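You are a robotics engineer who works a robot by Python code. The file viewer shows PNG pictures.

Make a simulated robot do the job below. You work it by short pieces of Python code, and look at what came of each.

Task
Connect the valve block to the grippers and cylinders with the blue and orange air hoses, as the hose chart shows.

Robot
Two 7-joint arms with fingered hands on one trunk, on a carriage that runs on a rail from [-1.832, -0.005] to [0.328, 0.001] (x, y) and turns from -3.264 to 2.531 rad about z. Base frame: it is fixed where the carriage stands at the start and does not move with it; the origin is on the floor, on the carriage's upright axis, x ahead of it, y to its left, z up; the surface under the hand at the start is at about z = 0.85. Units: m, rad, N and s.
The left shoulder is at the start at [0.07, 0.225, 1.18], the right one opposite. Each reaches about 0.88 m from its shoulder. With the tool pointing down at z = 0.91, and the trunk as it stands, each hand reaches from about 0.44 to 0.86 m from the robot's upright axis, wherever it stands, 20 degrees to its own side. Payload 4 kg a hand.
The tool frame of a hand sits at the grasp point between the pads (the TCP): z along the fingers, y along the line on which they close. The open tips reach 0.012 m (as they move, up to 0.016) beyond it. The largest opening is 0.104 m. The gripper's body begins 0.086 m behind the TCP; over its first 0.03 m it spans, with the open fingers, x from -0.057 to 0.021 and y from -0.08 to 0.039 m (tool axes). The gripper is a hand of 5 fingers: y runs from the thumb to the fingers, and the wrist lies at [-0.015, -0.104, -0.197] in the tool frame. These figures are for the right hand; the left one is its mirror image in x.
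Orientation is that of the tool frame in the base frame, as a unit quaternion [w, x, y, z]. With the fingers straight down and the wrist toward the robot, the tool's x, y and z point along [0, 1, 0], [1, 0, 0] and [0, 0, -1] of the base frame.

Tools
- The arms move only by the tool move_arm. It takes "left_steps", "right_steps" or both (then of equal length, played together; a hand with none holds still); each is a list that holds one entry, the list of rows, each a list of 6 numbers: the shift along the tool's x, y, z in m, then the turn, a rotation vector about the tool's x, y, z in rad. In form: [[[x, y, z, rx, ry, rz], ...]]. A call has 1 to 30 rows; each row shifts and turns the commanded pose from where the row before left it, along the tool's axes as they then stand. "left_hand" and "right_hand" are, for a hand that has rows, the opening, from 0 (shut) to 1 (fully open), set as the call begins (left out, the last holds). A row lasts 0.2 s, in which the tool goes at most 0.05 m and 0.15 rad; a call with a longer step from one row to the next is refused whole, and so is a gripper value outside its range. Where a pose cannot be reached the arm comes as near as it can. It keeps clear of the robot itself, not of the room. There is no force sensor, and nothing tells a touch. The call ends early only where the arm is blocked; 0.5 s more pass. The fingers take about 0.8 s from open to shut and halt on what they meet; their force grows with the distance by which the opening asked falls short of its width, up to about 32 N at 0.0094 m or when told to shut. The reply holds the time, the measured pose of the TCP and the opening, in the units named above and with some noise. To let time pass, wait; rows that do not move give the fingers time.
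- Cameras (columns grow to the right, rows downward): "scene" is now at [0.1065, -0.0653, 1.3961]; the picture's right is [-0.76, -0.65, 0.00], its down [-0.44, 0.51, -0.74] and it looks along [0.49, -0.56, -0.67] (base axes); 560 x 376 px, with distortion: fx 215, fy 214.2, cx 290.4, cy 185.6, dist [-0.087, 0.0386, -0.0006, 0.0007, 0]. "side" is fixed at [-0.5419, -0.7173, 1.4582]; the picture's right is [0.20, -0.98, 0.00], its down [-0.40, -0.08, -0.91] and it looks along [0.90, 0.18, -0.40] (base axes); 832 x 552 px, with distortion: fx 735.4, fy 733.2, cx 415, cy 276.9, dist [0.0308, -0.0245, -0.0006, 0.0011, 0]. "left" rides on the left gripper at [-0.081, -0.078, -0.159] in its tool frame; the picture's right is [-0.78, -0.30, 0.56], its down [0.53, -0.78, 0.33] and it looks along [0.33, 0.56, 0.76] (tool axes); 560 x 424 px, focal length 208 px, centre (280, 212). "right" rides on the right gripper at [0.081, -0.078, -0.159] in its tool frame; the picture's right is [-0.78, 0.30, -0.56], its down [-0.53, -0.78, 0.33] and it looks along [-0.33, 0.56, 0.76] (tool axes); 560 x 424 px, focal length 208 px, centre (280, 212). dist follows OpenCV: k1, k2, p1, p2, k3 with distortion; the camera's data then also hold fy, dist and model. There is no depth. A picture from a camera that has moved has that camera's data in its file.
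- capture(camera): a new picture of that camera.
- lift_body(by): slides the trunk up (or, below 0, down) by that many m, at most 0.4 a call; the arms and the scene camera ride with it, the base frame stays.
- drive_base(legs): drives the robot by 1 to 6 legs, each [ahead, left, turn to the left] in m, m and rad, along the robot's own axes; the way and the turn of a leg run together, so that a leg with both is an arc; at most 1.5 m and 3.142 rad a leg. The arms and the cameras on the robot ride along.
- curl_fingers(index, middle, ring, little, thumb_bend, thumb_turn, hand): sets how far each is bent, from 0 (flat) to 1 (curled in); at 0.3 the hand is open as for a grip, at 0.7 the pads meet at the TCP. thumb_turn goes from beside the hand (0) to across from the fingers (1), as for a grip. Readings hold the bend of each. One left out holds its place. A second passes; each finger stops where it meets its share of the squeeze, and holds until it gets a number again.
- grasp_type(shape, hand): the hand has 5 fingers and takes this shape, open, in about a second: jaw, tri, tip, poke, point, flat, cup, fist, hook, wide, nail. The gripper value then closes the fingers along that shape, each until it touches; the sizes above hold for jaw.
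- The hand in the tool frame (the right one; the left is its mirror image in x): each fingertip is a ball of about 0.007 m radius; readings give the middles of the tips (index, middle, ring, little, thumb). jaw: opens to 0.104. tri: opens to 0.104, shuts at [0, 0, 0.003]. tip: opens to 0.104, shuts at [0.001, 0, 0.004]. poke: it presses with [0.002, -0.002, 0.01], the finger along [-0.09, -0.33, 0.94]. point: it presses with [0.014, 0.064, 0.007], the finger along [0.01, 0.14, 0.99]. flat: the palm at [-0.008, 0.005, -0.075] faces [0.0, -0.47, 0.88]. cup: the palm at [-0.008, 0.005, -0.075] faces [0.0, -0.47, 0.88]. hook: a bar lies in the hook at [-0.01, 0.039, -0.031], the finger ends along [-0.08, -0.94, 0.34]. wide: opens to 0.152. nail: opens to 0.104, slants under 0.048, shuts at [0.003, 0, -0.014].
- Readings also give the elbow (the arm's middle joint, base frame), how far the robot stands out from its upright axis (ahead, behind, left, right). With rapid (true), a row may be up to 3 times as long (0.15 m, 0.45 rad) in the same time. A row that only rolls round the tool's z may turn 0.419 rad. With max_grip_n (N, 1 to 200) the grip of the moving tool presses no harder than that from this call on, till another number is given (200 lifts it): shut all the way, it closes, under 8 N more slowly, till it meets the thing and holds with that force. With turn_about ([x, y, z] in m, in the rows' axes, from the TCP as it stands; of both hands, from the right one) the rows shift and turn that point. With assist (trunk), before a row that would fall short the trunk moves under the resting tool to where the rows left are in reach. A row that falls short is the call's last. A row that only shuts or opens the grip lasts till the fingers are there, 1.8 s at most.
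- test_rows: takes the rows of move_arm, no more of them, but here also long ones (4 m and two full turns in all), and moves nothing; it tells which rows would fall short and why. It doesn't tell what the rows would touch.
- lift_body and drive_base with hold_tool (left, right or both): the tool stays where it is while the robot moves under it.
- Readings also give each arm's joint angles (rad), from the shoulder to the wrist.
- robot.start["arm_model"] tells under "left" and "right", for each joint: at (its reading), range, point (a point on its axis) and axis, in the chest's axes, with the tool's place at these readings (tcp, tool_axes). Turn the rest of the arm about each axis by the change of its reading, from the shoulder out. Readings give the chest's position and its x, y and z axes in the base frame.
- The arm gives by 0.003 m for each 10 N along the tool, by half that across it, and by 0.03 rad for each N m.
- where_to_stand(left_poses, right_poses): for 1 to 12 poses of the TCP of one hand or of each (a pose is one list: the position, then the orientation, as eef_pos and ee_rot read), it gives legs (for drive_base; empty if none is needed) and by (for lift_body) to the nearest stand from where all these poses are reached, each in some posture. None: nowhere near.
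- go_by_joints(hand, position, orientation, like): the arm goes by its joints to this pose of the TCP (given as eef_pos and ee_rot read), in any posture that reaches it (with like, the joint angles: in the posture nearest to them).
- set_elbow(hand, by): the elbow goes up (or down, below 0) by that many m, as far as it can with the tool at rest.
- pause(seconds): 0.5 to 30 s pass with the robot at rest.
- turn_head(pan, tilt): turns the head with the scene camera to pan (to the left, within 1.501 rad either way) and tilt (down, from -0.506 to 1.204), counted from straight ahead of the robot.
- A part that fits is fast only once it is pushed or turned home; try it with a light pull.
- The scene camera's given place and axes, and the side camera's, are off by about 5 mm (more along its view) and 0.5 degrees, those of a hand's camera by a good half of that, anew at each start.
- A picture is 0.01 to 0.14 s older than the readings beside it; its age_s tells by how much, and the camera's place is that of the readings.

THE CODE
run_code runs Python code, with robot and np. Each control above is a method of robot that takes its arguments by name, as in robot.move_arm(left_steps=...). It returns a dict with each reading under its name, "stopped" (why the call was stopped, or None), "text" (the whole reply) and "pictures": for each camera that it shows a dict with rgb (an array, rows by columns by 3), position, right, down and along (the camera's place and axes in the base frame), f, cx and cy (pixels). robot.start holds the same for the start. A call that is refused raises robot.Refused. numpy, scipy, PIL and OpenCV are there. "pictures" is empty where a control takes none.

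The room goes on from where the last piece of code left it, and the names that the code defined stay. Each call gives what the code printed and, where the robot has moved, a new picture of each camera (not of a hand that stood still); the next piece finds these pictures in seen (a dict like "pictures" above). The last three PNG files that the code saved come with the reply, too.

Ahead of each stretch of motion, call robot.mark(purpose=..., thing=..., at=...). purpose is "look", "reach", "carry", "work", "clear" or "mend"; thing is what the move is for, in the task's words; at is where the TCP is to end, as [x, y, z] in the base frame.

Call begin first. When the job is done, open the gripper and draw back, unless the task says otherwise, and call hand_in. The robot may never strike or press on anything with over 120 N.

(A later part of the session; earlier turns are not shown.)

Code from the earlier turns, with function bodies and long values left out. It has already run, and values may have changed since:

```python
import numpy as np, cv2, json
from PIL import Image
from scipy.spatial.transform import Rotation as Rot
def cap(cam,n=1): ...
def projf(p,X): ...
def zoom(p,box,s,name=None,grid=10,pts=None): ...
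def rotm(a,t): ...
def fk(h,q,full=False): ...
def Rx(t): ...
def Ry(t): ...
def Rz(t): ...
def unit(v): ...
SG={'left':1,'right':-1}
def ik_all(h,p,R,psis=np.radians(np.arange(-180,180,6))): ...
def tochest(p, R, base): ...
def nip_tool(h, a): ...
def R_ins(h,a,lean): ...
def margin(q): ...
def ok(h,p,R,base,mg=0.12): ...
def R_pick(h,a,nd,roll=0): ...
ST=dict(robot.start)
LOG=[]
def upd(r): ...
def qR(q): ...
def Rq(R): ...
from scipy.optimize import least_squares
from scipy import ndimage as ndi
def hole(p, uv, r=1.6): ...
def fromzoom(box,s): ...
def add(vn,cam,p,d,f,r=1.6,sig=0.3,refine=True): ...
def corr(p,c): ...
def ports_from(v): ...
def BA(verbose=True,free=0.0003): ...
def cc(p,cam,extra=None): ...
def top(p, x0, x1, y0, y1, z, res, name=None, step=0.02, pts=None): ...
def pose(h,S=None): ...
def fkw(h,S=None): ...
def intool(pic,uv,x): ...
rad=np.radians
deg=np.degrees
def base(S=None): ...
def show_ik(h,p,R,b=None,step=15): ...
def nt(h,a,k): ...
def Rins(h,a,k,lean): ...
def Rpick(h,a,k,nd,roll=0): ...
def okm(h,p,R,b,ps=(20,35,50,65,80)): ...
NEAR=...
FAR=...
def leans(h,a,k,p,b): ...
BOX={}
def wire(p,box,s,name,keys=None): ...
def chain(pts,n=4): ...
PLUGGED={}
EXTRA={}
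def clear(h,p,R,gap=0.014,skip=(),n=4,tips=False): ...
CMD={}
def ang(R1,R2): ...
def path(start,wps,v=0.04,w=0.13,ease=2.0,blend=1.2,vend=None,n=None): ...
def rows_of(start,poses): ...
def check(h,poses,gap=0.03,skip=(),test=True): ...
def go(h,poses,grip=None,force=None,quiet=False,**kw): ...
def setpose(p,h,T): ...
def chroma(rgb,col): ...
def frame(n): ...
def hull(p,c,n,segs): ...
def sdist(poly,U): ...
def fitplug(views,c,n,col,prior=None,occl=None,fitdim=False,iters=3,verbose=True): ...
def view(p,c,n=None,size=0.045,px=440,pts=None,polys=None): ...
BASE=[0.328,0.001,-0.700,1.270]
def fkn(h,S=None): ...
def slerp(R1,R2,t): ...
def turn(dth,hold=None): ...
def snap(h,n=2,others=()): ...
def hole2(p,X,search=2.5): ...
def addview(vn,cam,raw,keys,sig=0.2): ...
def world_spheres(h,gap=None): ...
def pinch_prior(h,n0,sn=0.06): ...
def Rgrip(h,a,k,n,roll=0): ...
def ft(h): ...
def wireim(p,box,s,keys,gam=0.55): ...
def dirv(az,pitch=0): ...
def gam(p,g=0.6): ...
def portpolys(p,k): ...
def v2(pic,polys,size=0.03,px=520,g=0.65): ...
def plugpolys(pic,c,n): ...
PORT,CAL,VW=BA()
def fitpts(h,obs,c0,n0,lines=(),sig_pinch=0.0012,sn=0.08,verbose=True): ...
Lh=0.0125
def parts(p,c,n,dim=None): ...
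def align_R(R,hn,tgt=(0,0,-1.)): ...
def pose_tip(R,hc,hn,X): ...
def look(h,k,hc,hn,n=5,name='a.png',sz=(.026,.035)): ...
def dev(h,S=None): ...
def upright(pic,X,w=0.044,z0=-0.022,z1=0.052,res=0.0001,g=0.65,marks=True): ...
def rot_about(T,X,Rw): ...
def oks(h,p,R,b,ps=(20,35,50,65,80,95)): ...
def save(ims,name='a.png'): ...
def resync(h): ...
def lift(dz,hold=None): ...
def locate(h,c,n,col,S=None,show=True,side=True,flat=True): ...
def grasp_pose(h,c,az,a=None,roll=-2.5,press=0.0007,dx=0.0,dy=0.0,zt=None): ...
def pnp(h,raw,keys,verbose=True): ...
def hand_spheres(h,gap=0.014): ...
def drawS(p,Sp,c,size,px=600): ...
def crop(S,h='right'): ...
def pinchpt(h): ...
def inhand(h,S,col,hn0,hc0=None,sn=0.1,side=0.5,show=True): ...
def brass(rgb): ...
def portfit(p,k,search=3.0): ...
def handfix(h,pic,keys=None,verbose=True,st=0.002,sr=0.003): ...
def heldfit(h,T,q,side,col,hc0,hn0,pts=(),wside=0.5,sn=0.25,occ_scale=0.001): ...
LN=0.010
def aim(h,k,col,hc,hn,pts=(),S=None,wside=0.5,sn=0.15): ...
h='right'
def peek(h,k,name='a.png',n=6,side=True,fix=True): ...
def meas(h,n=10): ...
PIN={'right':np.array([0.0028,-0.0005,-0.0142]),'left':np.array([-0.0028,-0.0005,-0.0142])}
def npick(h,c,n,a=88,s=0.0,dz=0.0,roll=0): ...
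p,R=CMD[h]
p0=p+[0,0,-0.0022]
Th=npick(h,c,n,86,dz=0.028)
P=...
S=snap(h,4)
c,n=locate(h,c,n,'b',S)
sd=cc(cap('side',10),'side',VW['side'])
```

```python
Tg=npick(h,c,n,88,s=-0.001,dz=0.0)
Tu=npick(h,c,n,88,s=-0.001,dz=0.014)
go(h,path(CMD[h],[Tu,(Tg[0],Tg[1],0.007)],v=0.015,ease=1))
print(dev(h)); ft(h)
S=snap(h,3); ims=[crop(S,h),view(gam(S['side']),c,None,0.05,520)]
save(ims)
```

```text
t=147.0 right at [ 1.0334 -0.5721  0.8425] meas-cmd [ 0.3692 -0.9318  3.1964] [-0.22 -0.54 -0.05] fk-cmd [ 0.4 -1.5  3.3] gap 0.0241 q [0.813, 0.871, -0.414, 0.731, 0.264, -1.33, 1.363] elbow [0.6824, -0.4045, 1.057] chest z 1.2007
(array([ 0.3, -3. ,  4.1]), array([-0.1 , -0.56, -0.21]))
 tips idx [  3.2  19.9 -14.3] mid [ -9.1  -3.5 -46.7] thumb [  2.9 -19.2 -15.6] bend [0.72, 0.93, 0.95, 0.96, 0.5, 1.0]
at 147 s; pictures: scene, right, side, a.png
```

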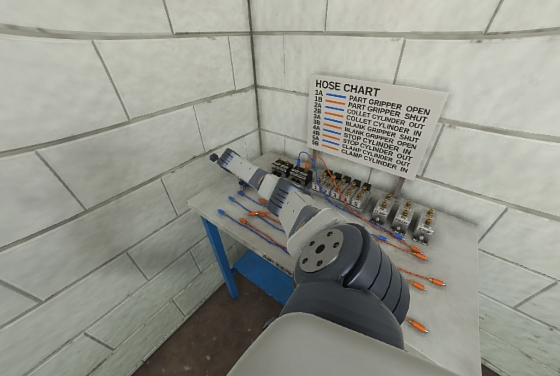

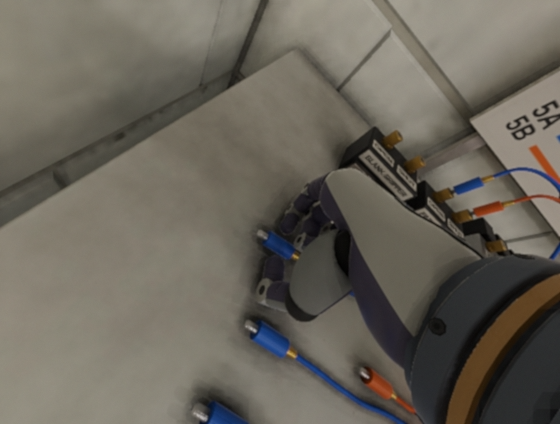

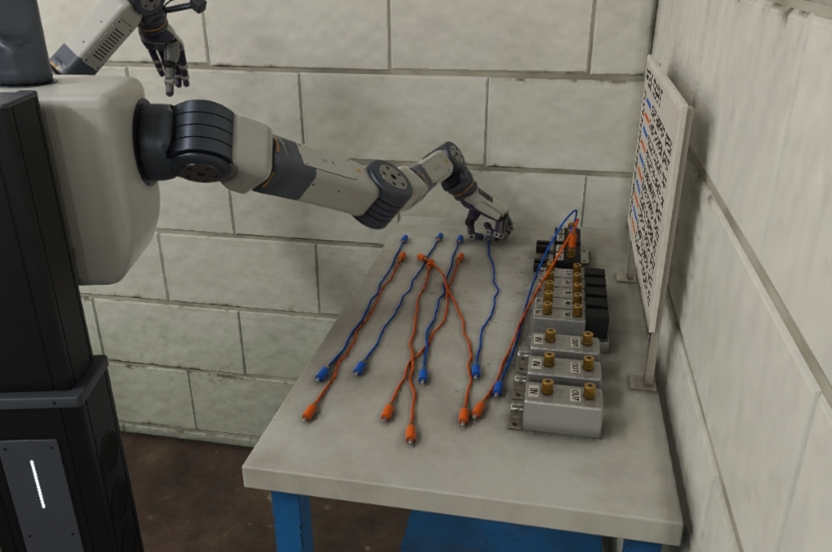

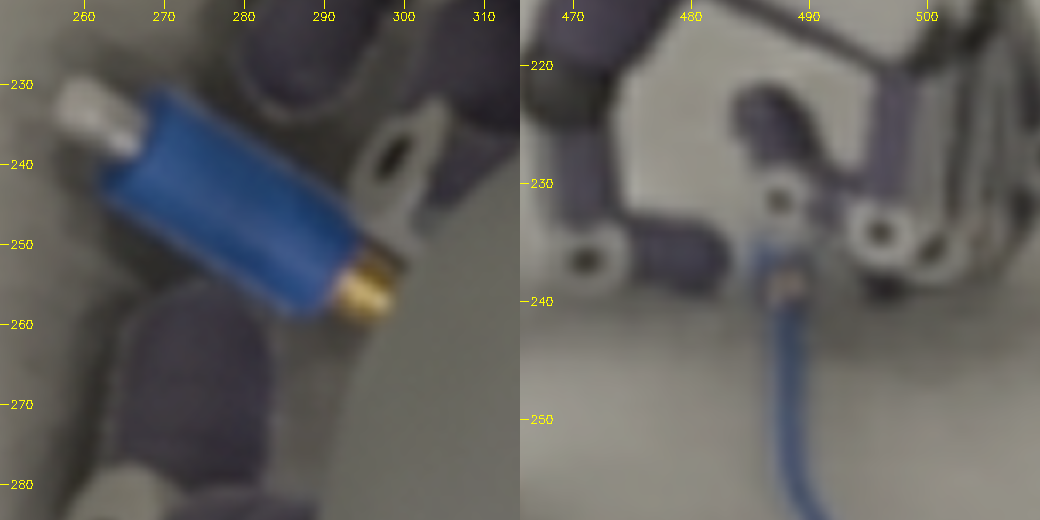

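```python
p,R=CMD[h]; T=(p+[0,0,0.0022],R)
go(h,[T,T,T,T,T],grip=0,force=7)
print(dev(h)); ft(h)
S0=snap(h,3)
robot.mark(purpose='carry',thing='blue hose plug to BLANK GRIPPER SHUT port',at=[0.941,-0.768,0.944])
go(h,[(T[0]+[0,0,z],R) for z in(0.005,0.013,0.021)])
ft(h)
S=snap(h,4); HC,HN=inhand(h,S,'b',nt(h,rad(88),-1),side=0.3)
save([crop(S0,h),crop(S,h)])
```

```text
t=148.6 right at [ 1.0332 -0.5721  0.8427] meas-cmd [ 0.1692 -0.9318  1.1964] [-0.22 -0.54 -0.05] fk-cmd [ 0.4 -2.   1.8] gap 0.0091 q [0.812, 0.873, -0.414, 0.735, 0.264, -1.333, 1.363] elbow [0.6824, -0.4045, 1.057] chest z 1.2007
(array([-0.1, -3.4,  2.9]), array([-0.19, -0.53, -0.21]))
 tips idx [  4.2   9.8 -14. ] mid [ -9.2  -4.2 -52.3] thumb [  3.2 -13.4 -14.5] bend [0.75, 0.97, 0.99, 1.0, 0.5, 1.0]
t=149.6 right at [ 1.0334 -0.5703  0.8634] meas-cmd [0.3692 0.8682 0.8964] [-0.12 -0.42 -0.05] fk-cmd [-0.6 -1.3  0.5] gap 0.0084 q [0.817, 0.894, -0.403, 0.785, 0.271, -1.384, 1.351] elbow [0.6819, -0.414, 1.0601] chest z 1.2009
 tips idx [  4.2   9.8 -14. ] mid [ -9.4  -2.3 -58.5] thumb [  3.2 -13.4 -14.5] bend [0.75, 1.0, 1.0, 1.0, 0.5, 1.0]
plug [ 1.0384 -0.569   0.8771] [ 0.9845  0.1751 -0.008 ] az 10.1 sd mm [1.83 0.75 1.14] deg [3.2 5.3] rms 0.02 
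 in hand mm [  6.1  -1.3 -14.4] n [ 0.999 -0.029  0.043] a 87.5
at 150 s; pictures: scene, right, side, b.png, a.png
```

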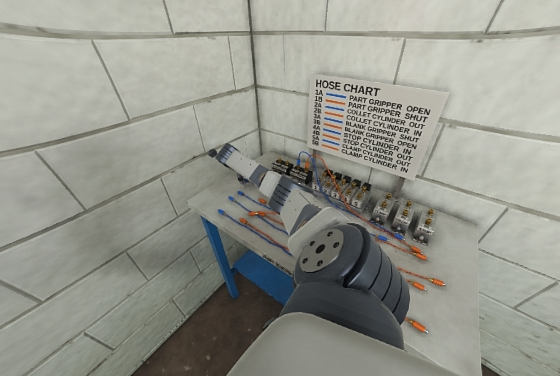

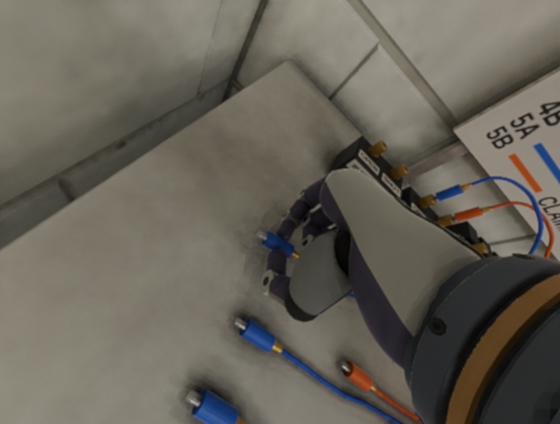

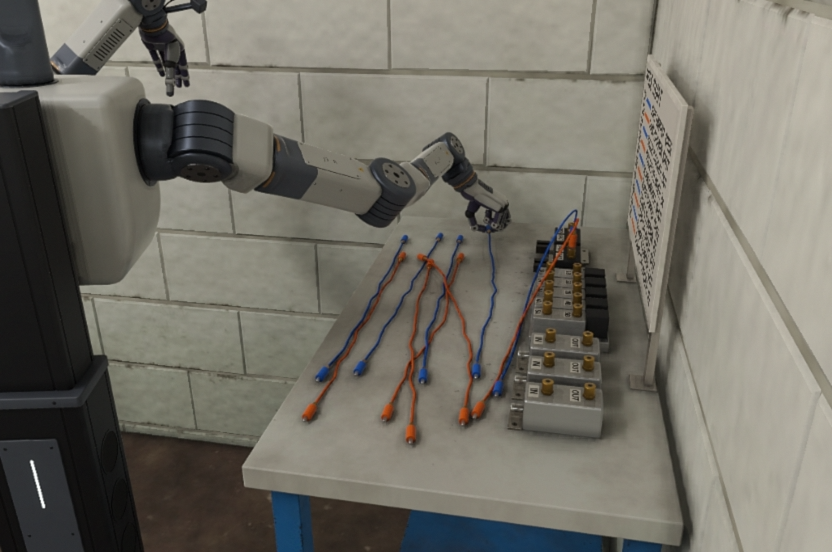

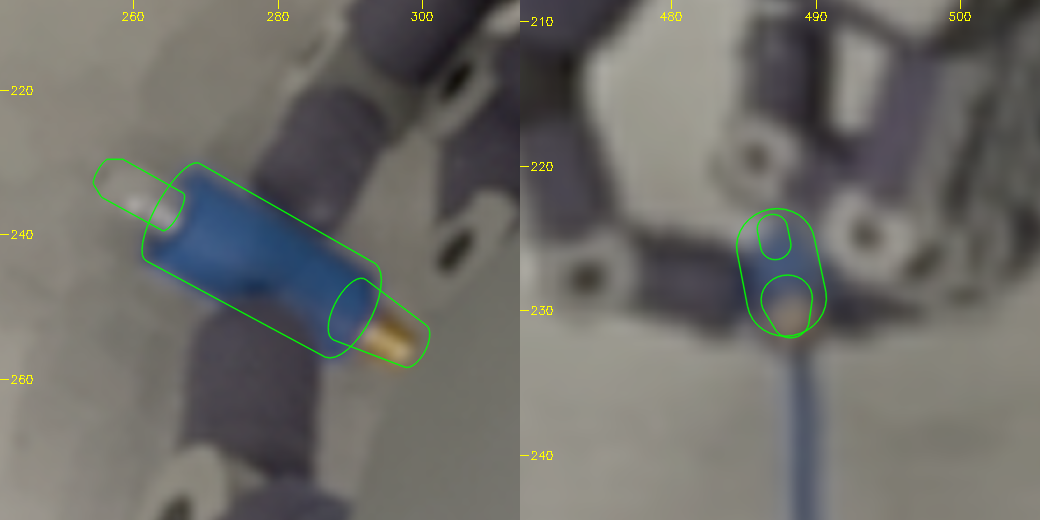

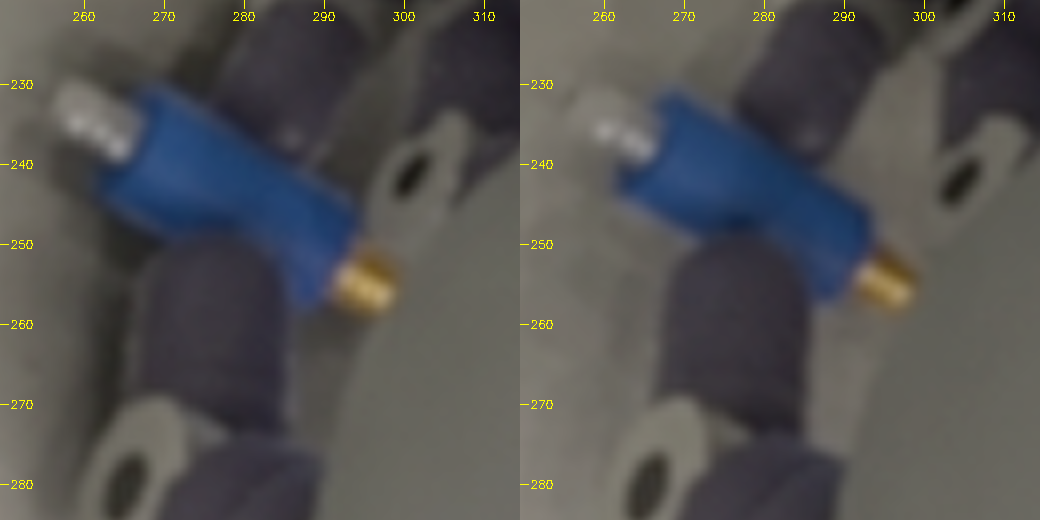

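```python
def insR(h,hn,lean,aeff=81):
    """hand orientation with the plug upright sideways, and the hand's tilt limited to aeff"""
    a=min(aeff,deg(np.arctan2(abs(hn[0]),hn[2])))
    R=Rins(h,rad(a),-1,rad(lean))
    # roll about the tool's z so that the plug has no sideways tilt
    e=np.arctan2(hn[1],abs(hn[0]))*(-1 if h=='right' else 1)
    return R@Rot.from_rotvec([0,0,e]).as_matrix()
def plan_carry(h,k,hc,hn,lean,aeff=81,hov=0.008,v=0.03,w=0.11,front=0.04,up=0.035,mid=None):
    R1=insR(h,hn,lean,aeff); T1=pose_tip(R1,hc,hn,PORT[k]+[0,0,hov]); p0,R0=CMD[h]
    u=dirv(lean); Tb=(T1[0]+u*0.012+[0,0,0.018],R1,0.02)
    Ta=(T1[0]+u*front+[0,0,up],slerp(R0,R1,0.85))
    pm=(p0+Ta[0])/2 if mid is None else np.array(mid); Tm=(np.r_[pm[:2],max(pm[2]+0.015,p0[2]+0.03)],slerp(R0,R1,0.35))
    P=path(CMD[h],[Tm,Ta,Tb,(T1[0],R1,0.012)],v=v,w=w)
    return P,T1
HC=np.array([0.005,-0.0013,-0.0135])
for lean in (62,70,80):
    R1=insR(h,HN,lean); T=pose_tip(R1,HC,HN,PORT['G1b']-[0,0,0.008]); print(lean,(R1@HN).round(3),clear(h,*T,0.022,skip=('G1b',)),[s[0] for s in oks(h,*T,BASE)])
PLUGGED['G1b']='b'
for lean in (55,60,65,70):
    R1=insR(h,HN,lean); T=pose_tip(R1,HC,HN,PORT['G1a']-[0,0,0.008]); print('G1a',lean,clear(h,*T,0.022,skip=('G1a',)),[s[0] for s in oks(h,*T,BASE)])
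del PLUGGED['G1b']
P,T1=plan_carry(h,'G1b',HC,HN,75); check(h,P,0.009)
```

```text
62 [ 0.054  0.101 -0.993] [(0.0072, 'table', 'cam'), (0.0077, 'G1a', 'index'), (0.017, 'G2a', 'thumb'), (0.0272, 'G1', 'index')] [20, 35, 50, 65, 65, 80, 95]
70 [ 0.039  0.107 -0.993] [(0.0072, 'table', 'cam'), (0.0077, 'G1a', 'index'), (0.0131, 'G2a', 'thumb'), (0.0272, 'G1', 'index')] [20, 35, 50, 65, 65, 80, 95]
80 [ 0.02   0.112 -0.993] [(0.0072, 'table', 'cam'), (0.0083, 'G1a', 'index'), (0.0095, 'G2a', 'thumb'), (0.0272, 'G1', 'index')] [20, 35, 50, 65, 80, 80, 95]
G1a 55 [(0.0074, 'table', 'cam'), (0.0086, 'G1b', 'thumb'), (0.0294, 'G1', 'thumb'), (0.0534, 'G1jaw', 'thumb')] []
G1a 60 [(0.0055, 'G1b', 'thumb'), (0.0074, 'table', 'cam'), (0.0294, 'G1', 'thumb'), (0.0537, 'G1jaw', 'thumb')] []
G1a 65 [(0.0024, 'G1b', 'thumb'), (0.0074, 'table', 'cam'), (0.0294, 'G1', 'thumb'), (0.054, 'G1jaw', 'thumb')] []
G1a 70 [(-0.0006, 'G1b', 'thumb'), (0.0074, 'table', 'cam'), (0.0294, 'G1', 'thumb'), (0.0542, 'G1jaw', 'thumb')] [20, 35, 35, 50, 50, 65, 65, 80, 95]
20 rows; clearance [((0.0165, 'G2a', 'thumb'), 19), ((0.0174, 'G2a', 'thumb'), 18), ((0.0216, 'G2a', 'thumb'), 17)]
every row is in reach
right fingertips at the last pose, as now bent (base frame): [[0.958, -0.759, 0.949], [0.957, -0.715, 0.969], [0.955, -0.71, 0.985], [0.955, -0.706, 0.998], [0.936, -0.752, 0.95]]
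at 150 s; pictures: scene, side
```

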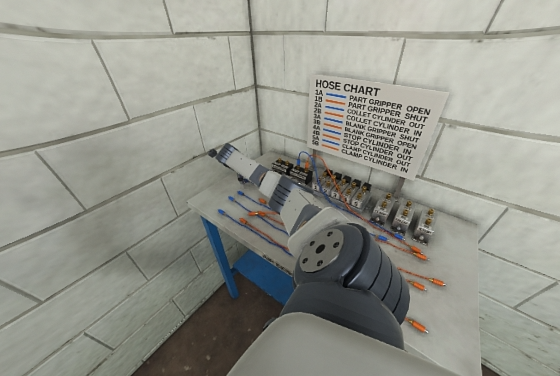

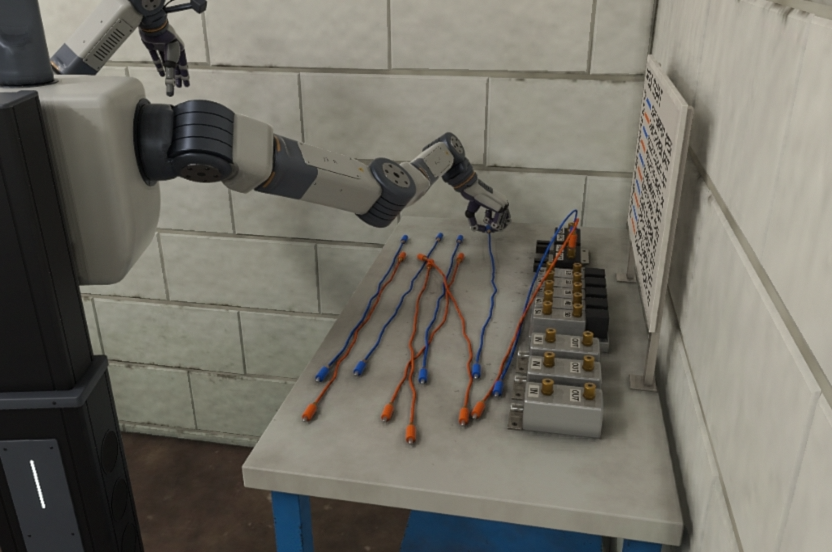

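```python
go(h,P,grip=0,force=9); ft(h)
HC,HN,c,n,S=aim(h,'G1b','b',HC,HN,wside=0,sn=0.08)
```

```text
t=154.1 right at [ 0.9447 -0.771   0.9499] meas-cmd [-0.0813 -1.429  -0.4193] [-0.44 -0.38 -0.18] fk-cmd [ 0.5 -1.3 -0.3] gap 0.0073 q [0.628, 1.271, -0.949, 0.951, -0.143, -1.033, 0.504] elbow [0.6041, -0.4921, 1.1124] chest z 1.1977
 tips idx [  3.9   9.1 -13.7] mid [ -9.4  -2.3 -58.5] thumb [  3.2 -13.4 -14.5] bend [0.75, 1.0, 1.0, 1.0, 0.5, 1.0]
handfix [ 0.4 -1.4 -0.3] [-0.01 -0.4   0.01] [('G1a', [0.4, 0.4]), ('G1b', [0.4, 0.2]), ('G2a', [-0.2, -0.6]), ('G2b', [-0.4, -0.0])]
plug [ 0.948  -0.756   0.9473] [ 0.0756  0.1185 -0.9901] az 57.4 sd mm [0.49 1.73 1.68] deg [4.6 2.4] rms 0.01 
 in hand mm [  5.1  -1.3 -14.6] n [1.    0.007 0.024] a 88.6 tip [ 0.9497 -0.7533  0.925 ]
 tip-port mm [ 1.7 -0.2  7.9] tilt 8.1
at 155 s; pictures: scene, right, side, a.png
```

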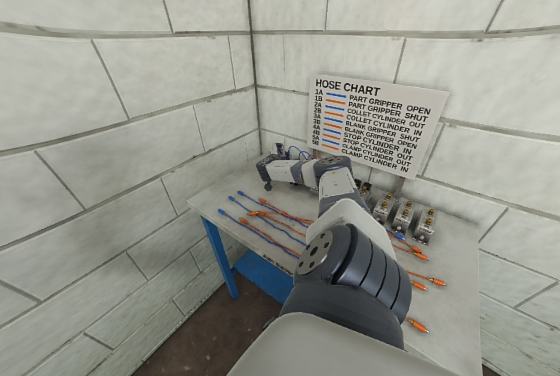

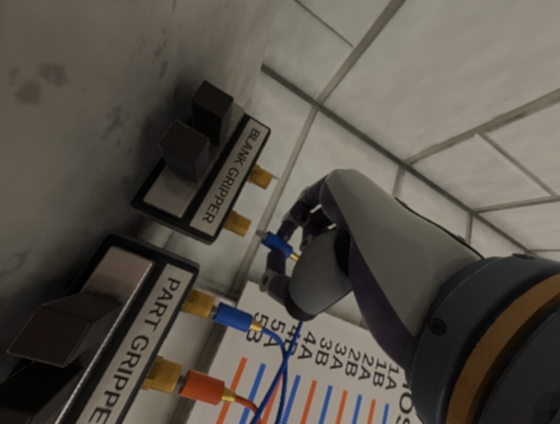

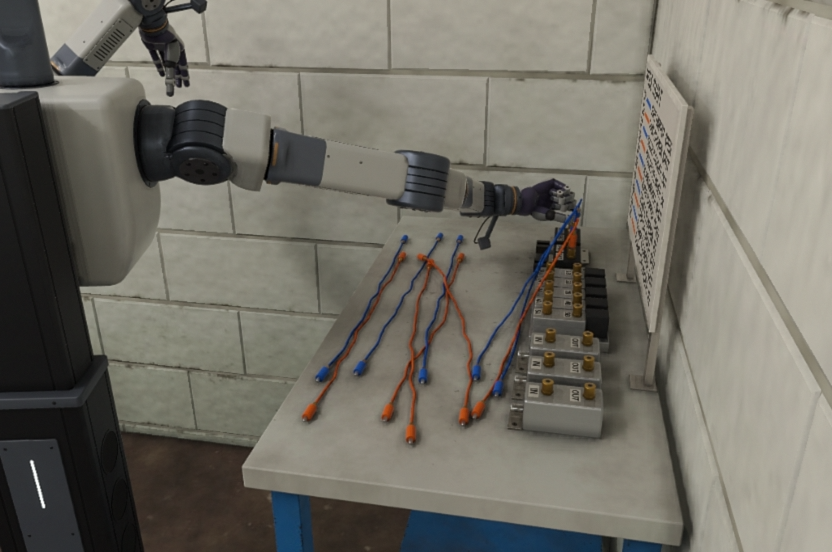

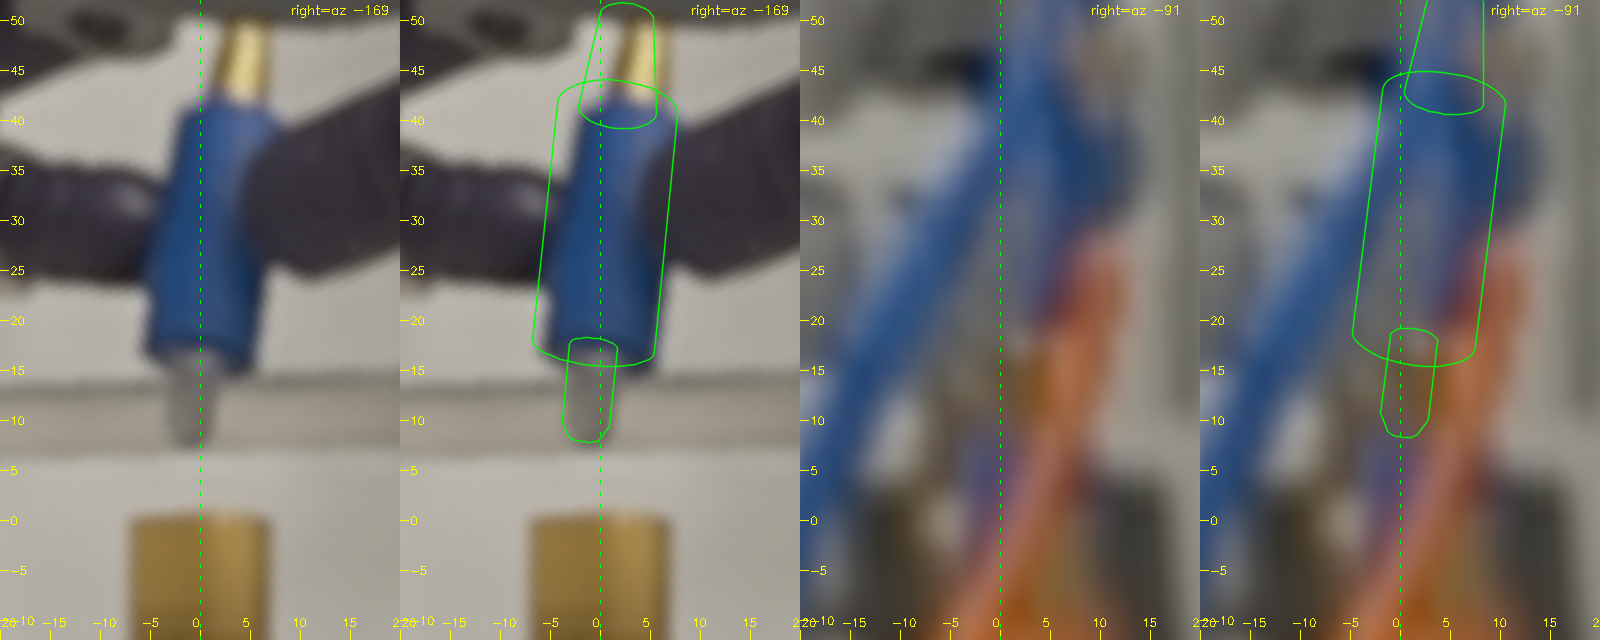

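```python
def toolpic(pic,h):
    """the hand camera's picture with its pose given in the tool frame"""
    return cc(setpose(pic,h,(np.zeros(3),np.eye(3))),h)
q=toolpic(S[h],h); q2=S['q']; T=S['T']
X=np.array([0.003,0,-0.014]); print(projf(q,X),projf(q2,T[0]+T[1]@X))
f=np.array(ST[h+'_fingertips'])
ims=[]
for pic in (S0[h],S[h]):
    q=toolpic(pic,h)
    sub=q['rgb'][220:285,250:315]; m=chroma(sub.reshape(-1,3),'b').reshape(65,65); mb=brass(sub.reshape(-1,3))[0].reshape(65,65)
    im=cv2.resize((np.clip(np.dstack([mb,mb*.5,m]),0,1)*255).astype(np.uint8),(520,520),interpolation=cv2.INTER_NEAREST)
    z=zoom(gam(q,.6),(250,220,315,285),8)
    for t,r_ in((f[0],.007),(f[4],.007)):
        uv=projf(q,t)[0]; rr=r_*q['f']/((t-q['position'])@q['along']); cv2.circle(z,tuple(np.round((uv-[250,220]+.5)*8).astype(int).tolist()),int(rr*8),(0,255,0),1)
    ims+=[z,im]
Image.fromarray(np.vstack([np.hstack(ims[:2]),np.hstack(ims[2:])])).save('a.png')
```

```text
[[280.951 244.199]] [[280.951 244.199]]
at 155 s; pictures: a.png
```

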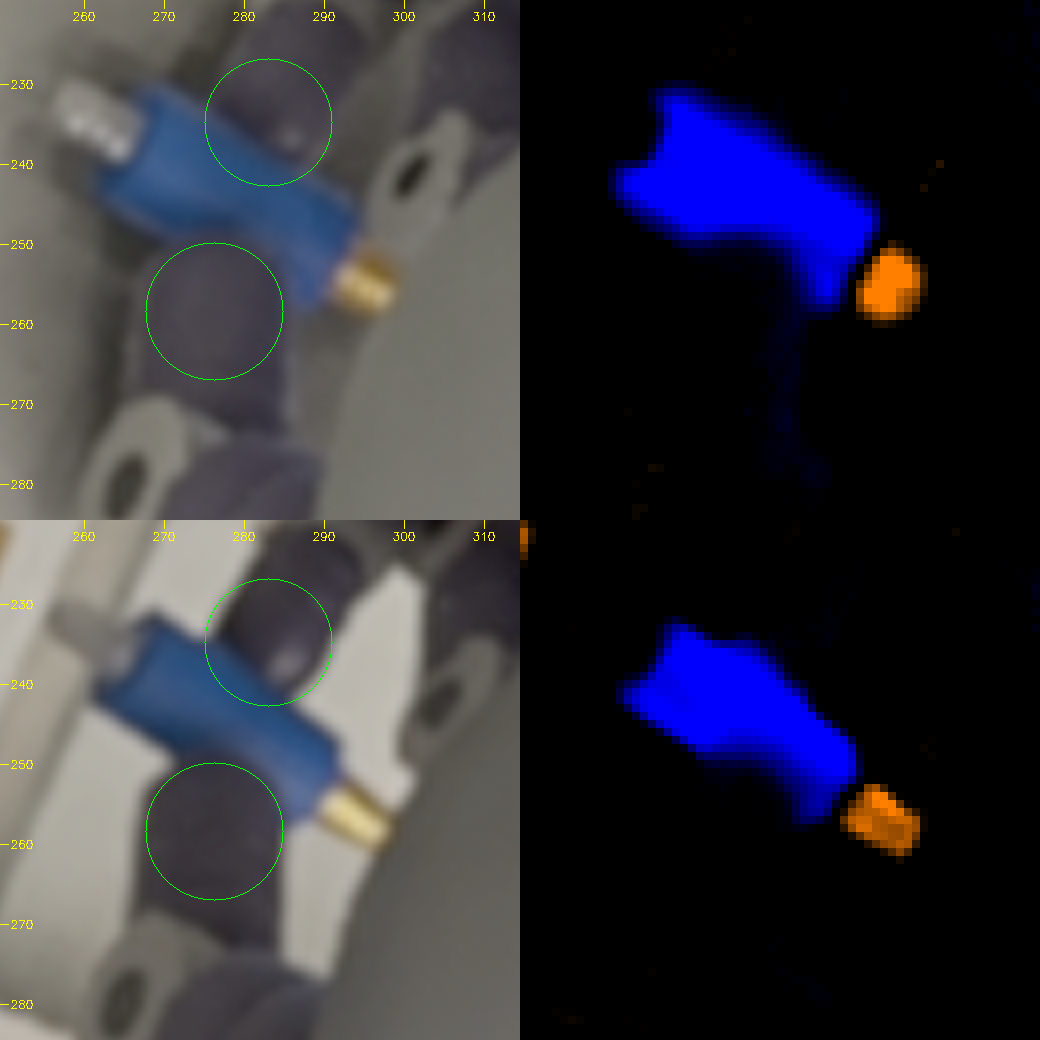

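```python
def linch(q,col):
    f=q['rgb'].astype(np.float32)
    return {'b':f[...,2]-f[...,0],'o':f[...,0]-f[...,1],'g':f[...,1]-f[...,2]}[col]
def outline(poly,step=1.0):
    P=[];N=[]; c=poly.mean(0); acc=0
    for a,b in zip(poly,np.roll(poly,-1,0)):
        L=np.linalg.norm(b-a)
        if L<1e-6: continue
        e=(b-a)/L; nr=np.array([e[1],-e[0]]); nr=nr if nr@(a-c)>0 else -nr
        while acc<L: P.append(a+e*acc); N.append(nr); acc+=step
        acc-=L
    return np.array(P),np.array(N)
def edges(im,P,N,rng=2.5,thr=5):
    ts=np.arange(-rng,rng+.01,0.125); X=P[:,None]+N[:,None]*ts[None,:,None]
    f=lambda X:ndi.map_coordinates(im,[X[...,1],X[...,0]],order=3,mode='nearest')
    g=(f(X-N[:,None]*0.6)-f(X+N[:,None]*0.6))/1.2; i=g.argmax(1); gm=g.max(1)
    ok=(i>0)&(i<len(ts)-1)&(gm>thr)
    w=np.maximum(0,g-0.6*gm[:,None])*(np.abs(ts[None]-ts[i][:,None])<1.3); t=(w*ts).sum(1)/np.maximum(w.sum(1),1e-9)
    return (P+N*t[:,None])[ok],gm[ok]
def thumbpoly(q,h,f=None):
    f=np.array(ST[h+'_fingertips']) if f is None else f; t=f[4]; d=np.array([0,-1,-0.1])
    return hull(q,t,unit(d),[(-0.0082,0.001),(-0.0058,0.0058),(-0.003,0.0077),(0,0.0083),(0.03,0.009)])
def efit(q,h,col,hc,hn,prior,f=None,extra=(),show=None,verbose=True):
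    """fit the plug in the tool frame to its edges in the hand camera's picture q (tool frame)"""
    hc=np.array(hc,float); hn=unit(hn); tp=thumbpoly(q,h,f); im=linch(q,col); ig=linch(q,'g' )
    ferp=lambda c,n:hull(q,c,n,[(-Lh,.0036),(-Lh-.010,.0029)])
    for it in range(4):
        PP=parts(q,hc,hn); P,N=outline(PP['body'])
        k=(sdist(tp,P)>1.2)&(sdist(PP['fer'],P)>1.5)&(sdist(PP['nip'],P)>1.5)
        E,gm=edges(im,P[k],N[k],3.0 if it<2 else 1.8)
        E=E[sdist(tp,E)>1.0]
        fp=ferp(hc,hn); P,N=outline(fp); a_,b_=projf(q,[hc-hn*(Lh+0.004),hc-hn*(Lh+0.0075)]); ax=unit(b_-a_)
        k=((P-a_)@ax>0)&((P-b_)@ax<0)&(np.abs(N@ax)<0.4); F,_=edges(ig,P[k],N[k],3.0 if it<2 else 1.8,thr=3)
        a,b=frame(hn)
        def un(x): return hc+x[:3]*1e-3,unit(hn+a*x[3]*.05+b*x[4]*.05)
        def res(x):
            c,n=un(x); o=[(sdist(hull(q,c,n,[(-Lh,0.0062),(Lh,0.0062)]),E)-x[5])/0.45]
            if len(F): o.append((sdist(ferp(c,n),F)-x[6])/0.45)
            for s_,uv,sg in extra: o.append((projf(q,c+n*s_)[0]-uv)/sg)
            return np.concatenate(o+[np.atleast_1d(prior(c,n)),x[5:]/0.3])
        s=least_squares(res,np.zeros(7),loss='soft_l1',f_scale=1.5,jac=lambda x:np.stack([(res(x+e*.03)-res(x-e*.03))/.06 for e in np.eye(7)],1)); hc,hn=un(s.x)
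    if verbose: print(' in hand mm',(hc*1e3).round(1),'n',hn.round(3),'a',deg(np.arctan2(abs(hn[0]),hn[2])).round(1),'tip',((hc+hn*(Lh+LN))*1e3).round(1),'fat',s.x[5:].round(2),'pts',len(E),len(F),'rms',(np.sqrt(np.mean(s.fun[:len(E)]**2))*.45).round(2))
    if show is not None:
        x0=250 if h=='right' else 560-250-65; box=(x0,220,x0+65,285); z=zoom(gam(q,.65),box,8).copy(); m=lambda U:np.round(((U-box[:2]+.5)*8-.5)*16).astype(np.int32)
        for k_,v in parts(q,hc,hn).items():
            if k_!='hose': cv2.polylines(z,[m(v)],True,(0,255,0),1,cv2.LINE_AA,4)
        for u in list(E)+list(F): cv2.circle(z,tuple(m(u).tolist()),24,(255,255,0),-1,cv2.LINE_AA,4)
        show.append(z)
    return hc,hn
def midy(h,f=None):
    f=np.array(ST[h+'_fingertips']) if f is None else f; return (f[0,1]+f[4,1])/2+0.0004
ims=[]
q0=toolpic(S0[h],h); q1=toolpic(S[h],h)
hc0,hn0=efit(q0,h,'b',[0.005,-0.0013,-0.012],nt(h,rad(88),-1),lambda c,n:[(c[2]+0.0118)/0.001,(n[2]-np.cos(rad(88)))/0.012,(c[1]+0.0014)/0.001],show=ims)
hc1,hn1=efit(q1,h,'b',hc0,hn0,lambda c,n:[(c[1]-hc0[1])/0.0005,(n[1]-hn0[1])/0.025,(c[2]-hc0[2])/0.002,(n[2]-hn0[2])/0.15],show=ims)
save(ims)
T=S['T']; tip=T[0]+T[1]@(hc1+hn1*(Lh+LN)); n=T[1]@hn1; print((tip-PORT['G1b'])*1e3,n,deg(np.arccos(-n[2])))
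```

```text
in hand mm [  4.5  -0.7 -12.1] n [ 0.999 -0.017  0.034] a 88.0 tip [ 27.   -1.1 -11.3] fat [-0.02 -0.42] pts 47 5 rms 0.27
 in hand mm [  4.5  -0.7 -10.5] n [ 0.986 -0.024 -0.164] a 99.4 tip [ 26.7  -1.2 -14.2] fat [-0.55 -0.88] pts 46 3 rms 0.3
[ 1.7021 -0.1509  8.7418] [ 0.0927  0.304  -0.9482] 18.527726050856156
at 155 s; pictures: a.png
```

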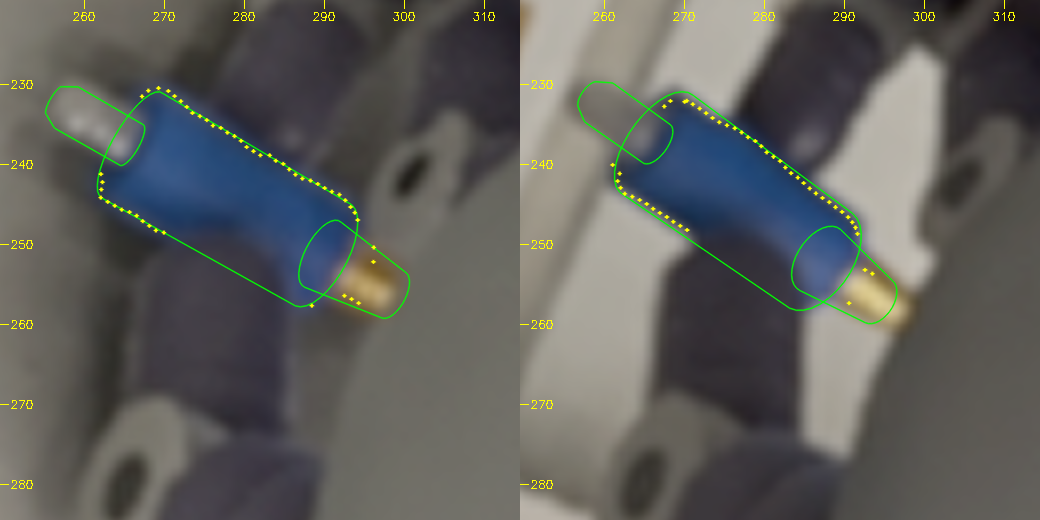

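```python
ims=[]
hc1,hn1=efit(q1,h,'b',hc0,hn0,lambda c,n:[(c[1]-hc0[1])/0.0006,(n[1]-hn0[1])/0.06,(c[2]-hc0[2])/0.002,(n[2]-hn0[2])/0.12],extra=[(Lh+LN-0.0003,(256.6,231.0),0.4),(-Lh-0.010,(297.2,259.5),0.5)],show=ims)
T=S['T']; c=T[0]+T[1]@hc1; n=T[1]@hn1; tip=c+n*(Lh+LN); print((tip-PORT['G1b'])*1e3,n,deg(np.arccos(-n[2])))
sd=cc(cap('side',25),'side',VW['side'])
ims+=[view(gam(sd,.7),c,None,0.05,520),view(gam(sd,.7),c,n,0.05,520)]
save(ims)
```

```text
in hand mm [  4.3  -0.7 -10.3] n [ 0.997  0.075 -0.007] a 90.4 tip [ 26.7   1.  -10.5] fat [-0.47 -0.63] pts 44 3 rms 0.33
[ 2.8548 -4.2217  8.256 ] [ 0.1496  0.1304 -0.9801] 11.4483704648369
at 155 s; pictures: a.png
```

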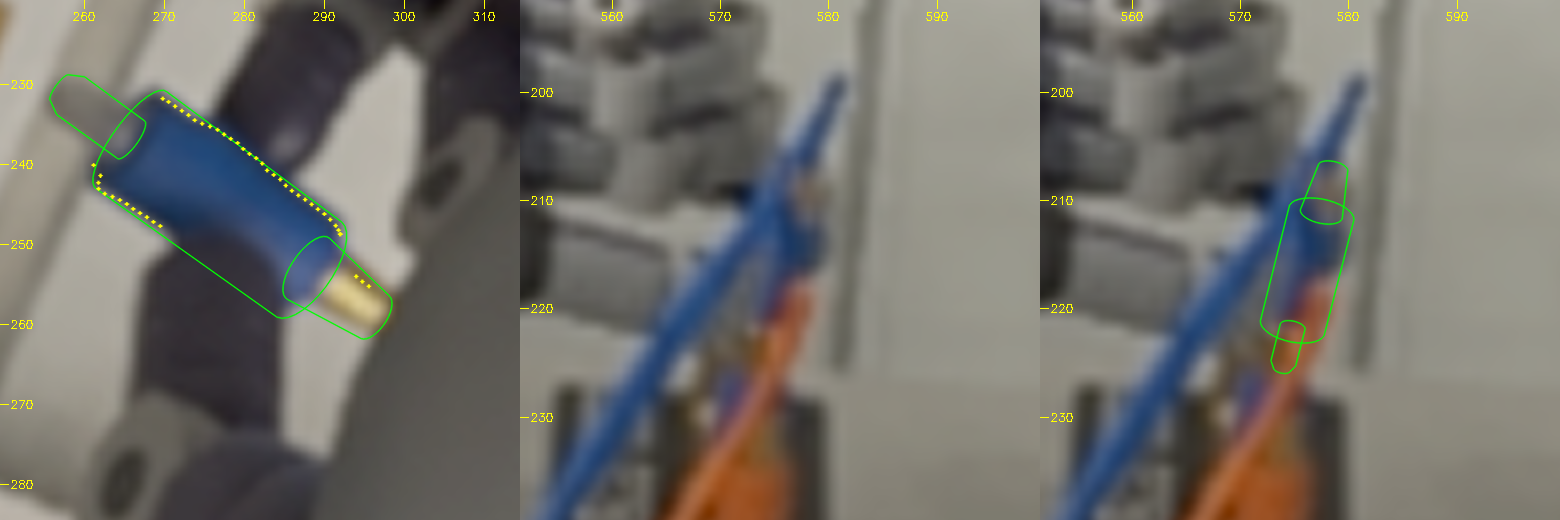

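```python
def cmd_for(h,Td,Tt,Tc=None):
    Tc=Tc or CMD[h]; return (Td[0]-(Tt[0]-Tc[0]),Tc[1]@Tt[1].T@Td[1])
HC,HN=hc1+[0,-0.0002,-0.0005],unit(hn1+[0,-0.012,-0.02])
Rd=insR(h,HN,75,82); print((Rd@HN).round(3))
Td=pose_tip(Rd,HC,HN,PORT['G1b']+[0,0,0.002]); Tc=cmd_for(h,Td,S['T'])
robot.mark(purpose='work',thing='blue hose plug into BLANK GRIPPER SHUT port',at=[float(x) for x in (Tc[0]-[0,0,0.01]).round(3)])
print(clear(h,Tc[0]-[0,0,0.008],Tc[1],0.009,skip=('G1b',)))
go(h,path(CMD[h],[(Tc[0]+[0,0,0.002],Tc[1]),Tc],v=0.004,w=0.05,ease=1)); ft(h)
def aim2(h,k,col,hc,hn,hc0=None,hn0=None,extra=(),S=None,sn=(0.06,0.1),side=True):
    hc0=hc if hc0 is None else hc0; hn0=hn if hn0 is None else hn0
    if S is None:
        S=snap(h,8); S['side']=cc(cap('side',16),'side',VW['side'])
    T,q2=handfix(h,S[h],verbose=False); print(' handfix',((T[0]-CMD[h][0])*1e3).round(1)); ims=[]
    hc,hn=efit(toolpic(S[h],h),h,col,hc,hn,lambda c,n:[(c[1]-hc0[1])/0.0006,(n[1]-hn0[1])/sn[0],(c[2]-hc0[2])/0.002,(n[2]-hn0[2])/sn[1]],extra=extra,show=ims)
    c=T[0]+T[1]@hc; n=T[1]@hn; print(' tip-port mm',((c+n*(Lh+LN)-PORT[k])*1e3).round(1),'tilt',deg(np.arccos(-n[2])).round(1),'toward az',deg(np.arctan2(n[1],n[0])).round())
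    ims.append(upright(q2,PORT[k],w=0.036,z0=-0.008,z1=0.044))
    if side: ims.append(view(gam(S['side'],.7),PORT[k]+[0,0,0.018],None,0.04,520,polys=[v for k_,v in parts(S['side'],c,n).items() if k_!='hose']))
    save(ims); S['T']=T; S['q']=q2; return hc,hn,S
hc2,hn2,S=aim2(h,'G1b','b',HC,HN,sn=(0.03,0.04))
```

```text
[ 0.043  0.161 -0.986]
[(0.0064, 'G1a', 'index'), (0.0143, 'table', 'cam'), (0.0173, 'G2a', 'thumb'), (0.0244, 'G1', 'index')]
t=155.8 right at [ 0.9459 -0.7666  0.9446] meas-cmd [1.0975 0.0054 0.3534] [-0.27 -0.38 -0.22] fk-cmd [ 0.  -0.6 -0.9] gap 0.0073 q [0.635, 1.269, -0.955, 0.955, -0.093, -1.023, 0.389] elbow [0.6052, -0.4923, 1.1141] chest z 1.1977
 tips idx [  3.9   9.1 -13.7] mid [ -9.4  -2.3 -58.5] thumb [  3.2 -13.4 -14.5] bend [0.75, 1.0, 1.0, 1.0, 0.5, 1.0]
 handfix [ 0.1 -0.6 -0.8]
 in hand mm [ 3.7 -0.6 -9.8] n [ 0.995  0.06  -0.081] a 94.6 tip [ 26.1   0.7 -11.6] fat [-0.42 -0.47] pts 45 4 rms 0.28
 tip-port mm [-0.1  0.9  2.1] tilt 12.6 toward az 76.0
at 156 s; pictures: scene, right, side, a.png
```

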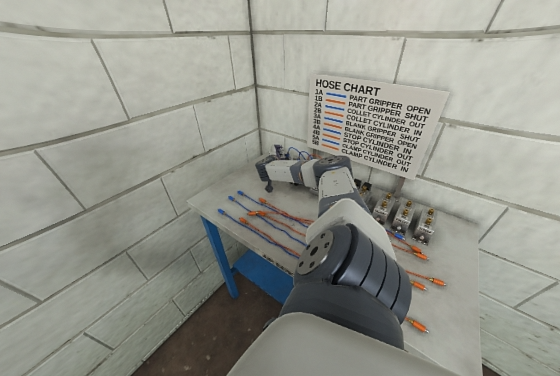

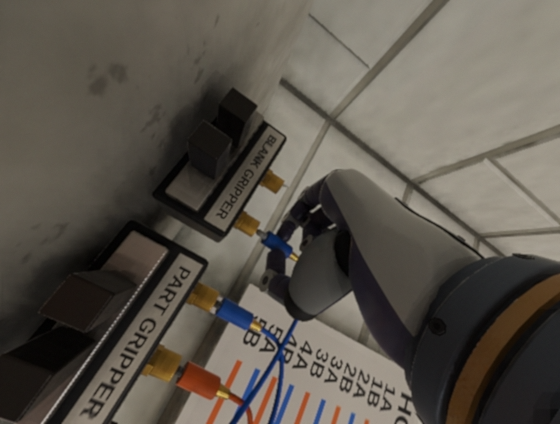

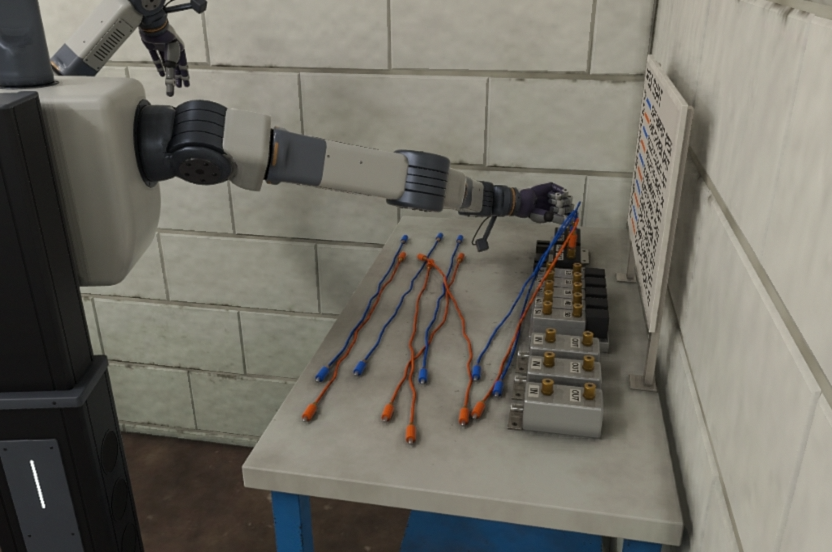

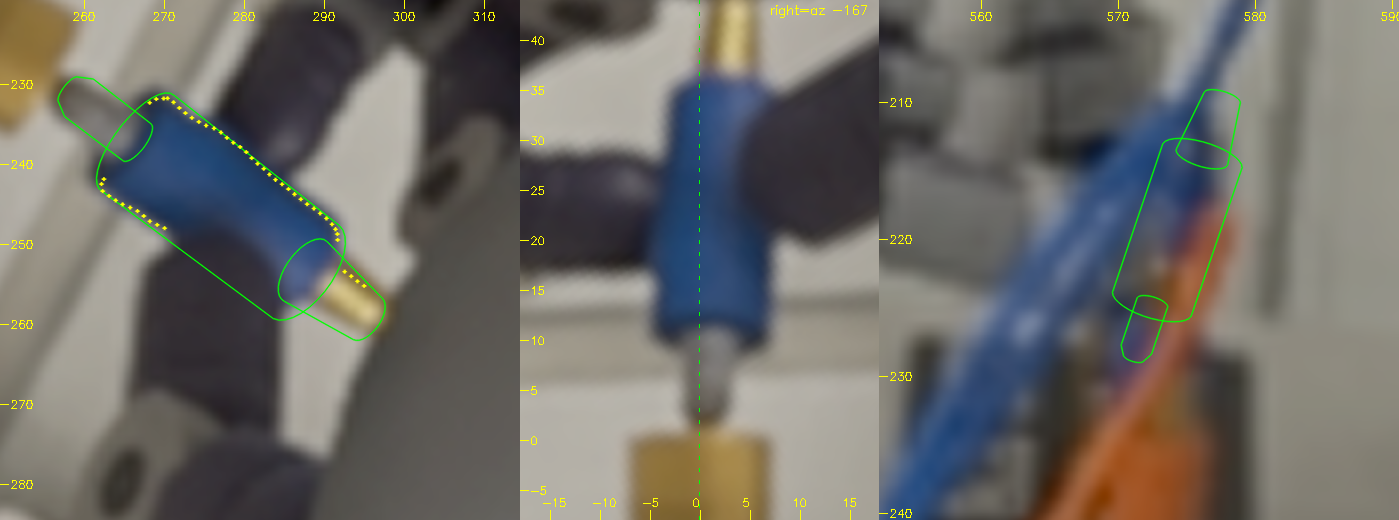

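```python
p,R=CMD[h]
go(h,path(CMD[h],[(p+[0.0003,-0.0004,-0.003],R),(p+[0.0008,0.0008,-0.0058],R)],v=0.002,ease=1)); print(dev(h)); ft(h)
hc2,hn2,S=aim2(h,'G1b','b',HC,HN,sn=(0.04,0.08))
```

```text
t=157.8 right at [ 0.9453 -0.7667  0.9416] meas-cmd [-0.3025 -0.8946  3.1534] [-0.18 -0.63 -0.12] fk-cmd [-0.2 -1.8  2.1] gap 0.0069 q [0.637, 1.257, -0.955, 0.937, -0.103, -1.018, 0.396] elbow [0.6057, -0.4876, 1.1099] chest z 1.1977
(array([-2.1, -3.5,  6.2]), array([-0.29, -0.55, -0.43]))
 tips idx [  2.8  10.3 -13.6] mid [ -9.4  -2.3 -58.5] thumb [  2.4 -12.7 -15.2] bend [0.75, 1.0, 1.0, 1.0, 0.5, 1.0]
 handfix [ 0.1 -1.1  1.4]
 in hand mm [  2.5  -0.7 -10.4] n [ 0.997  0.05  -0.052] a 93.0 tip [ 24.9   0.4 -11.6] fat [-0.37 -0.3 ] pts 45 2 rms 0.3
 tip-port mm [ 0.5  1.  -0.3] tilt 11.0 toward az 78.0
at 158 s; pictures: scene, right, side, a.png
```

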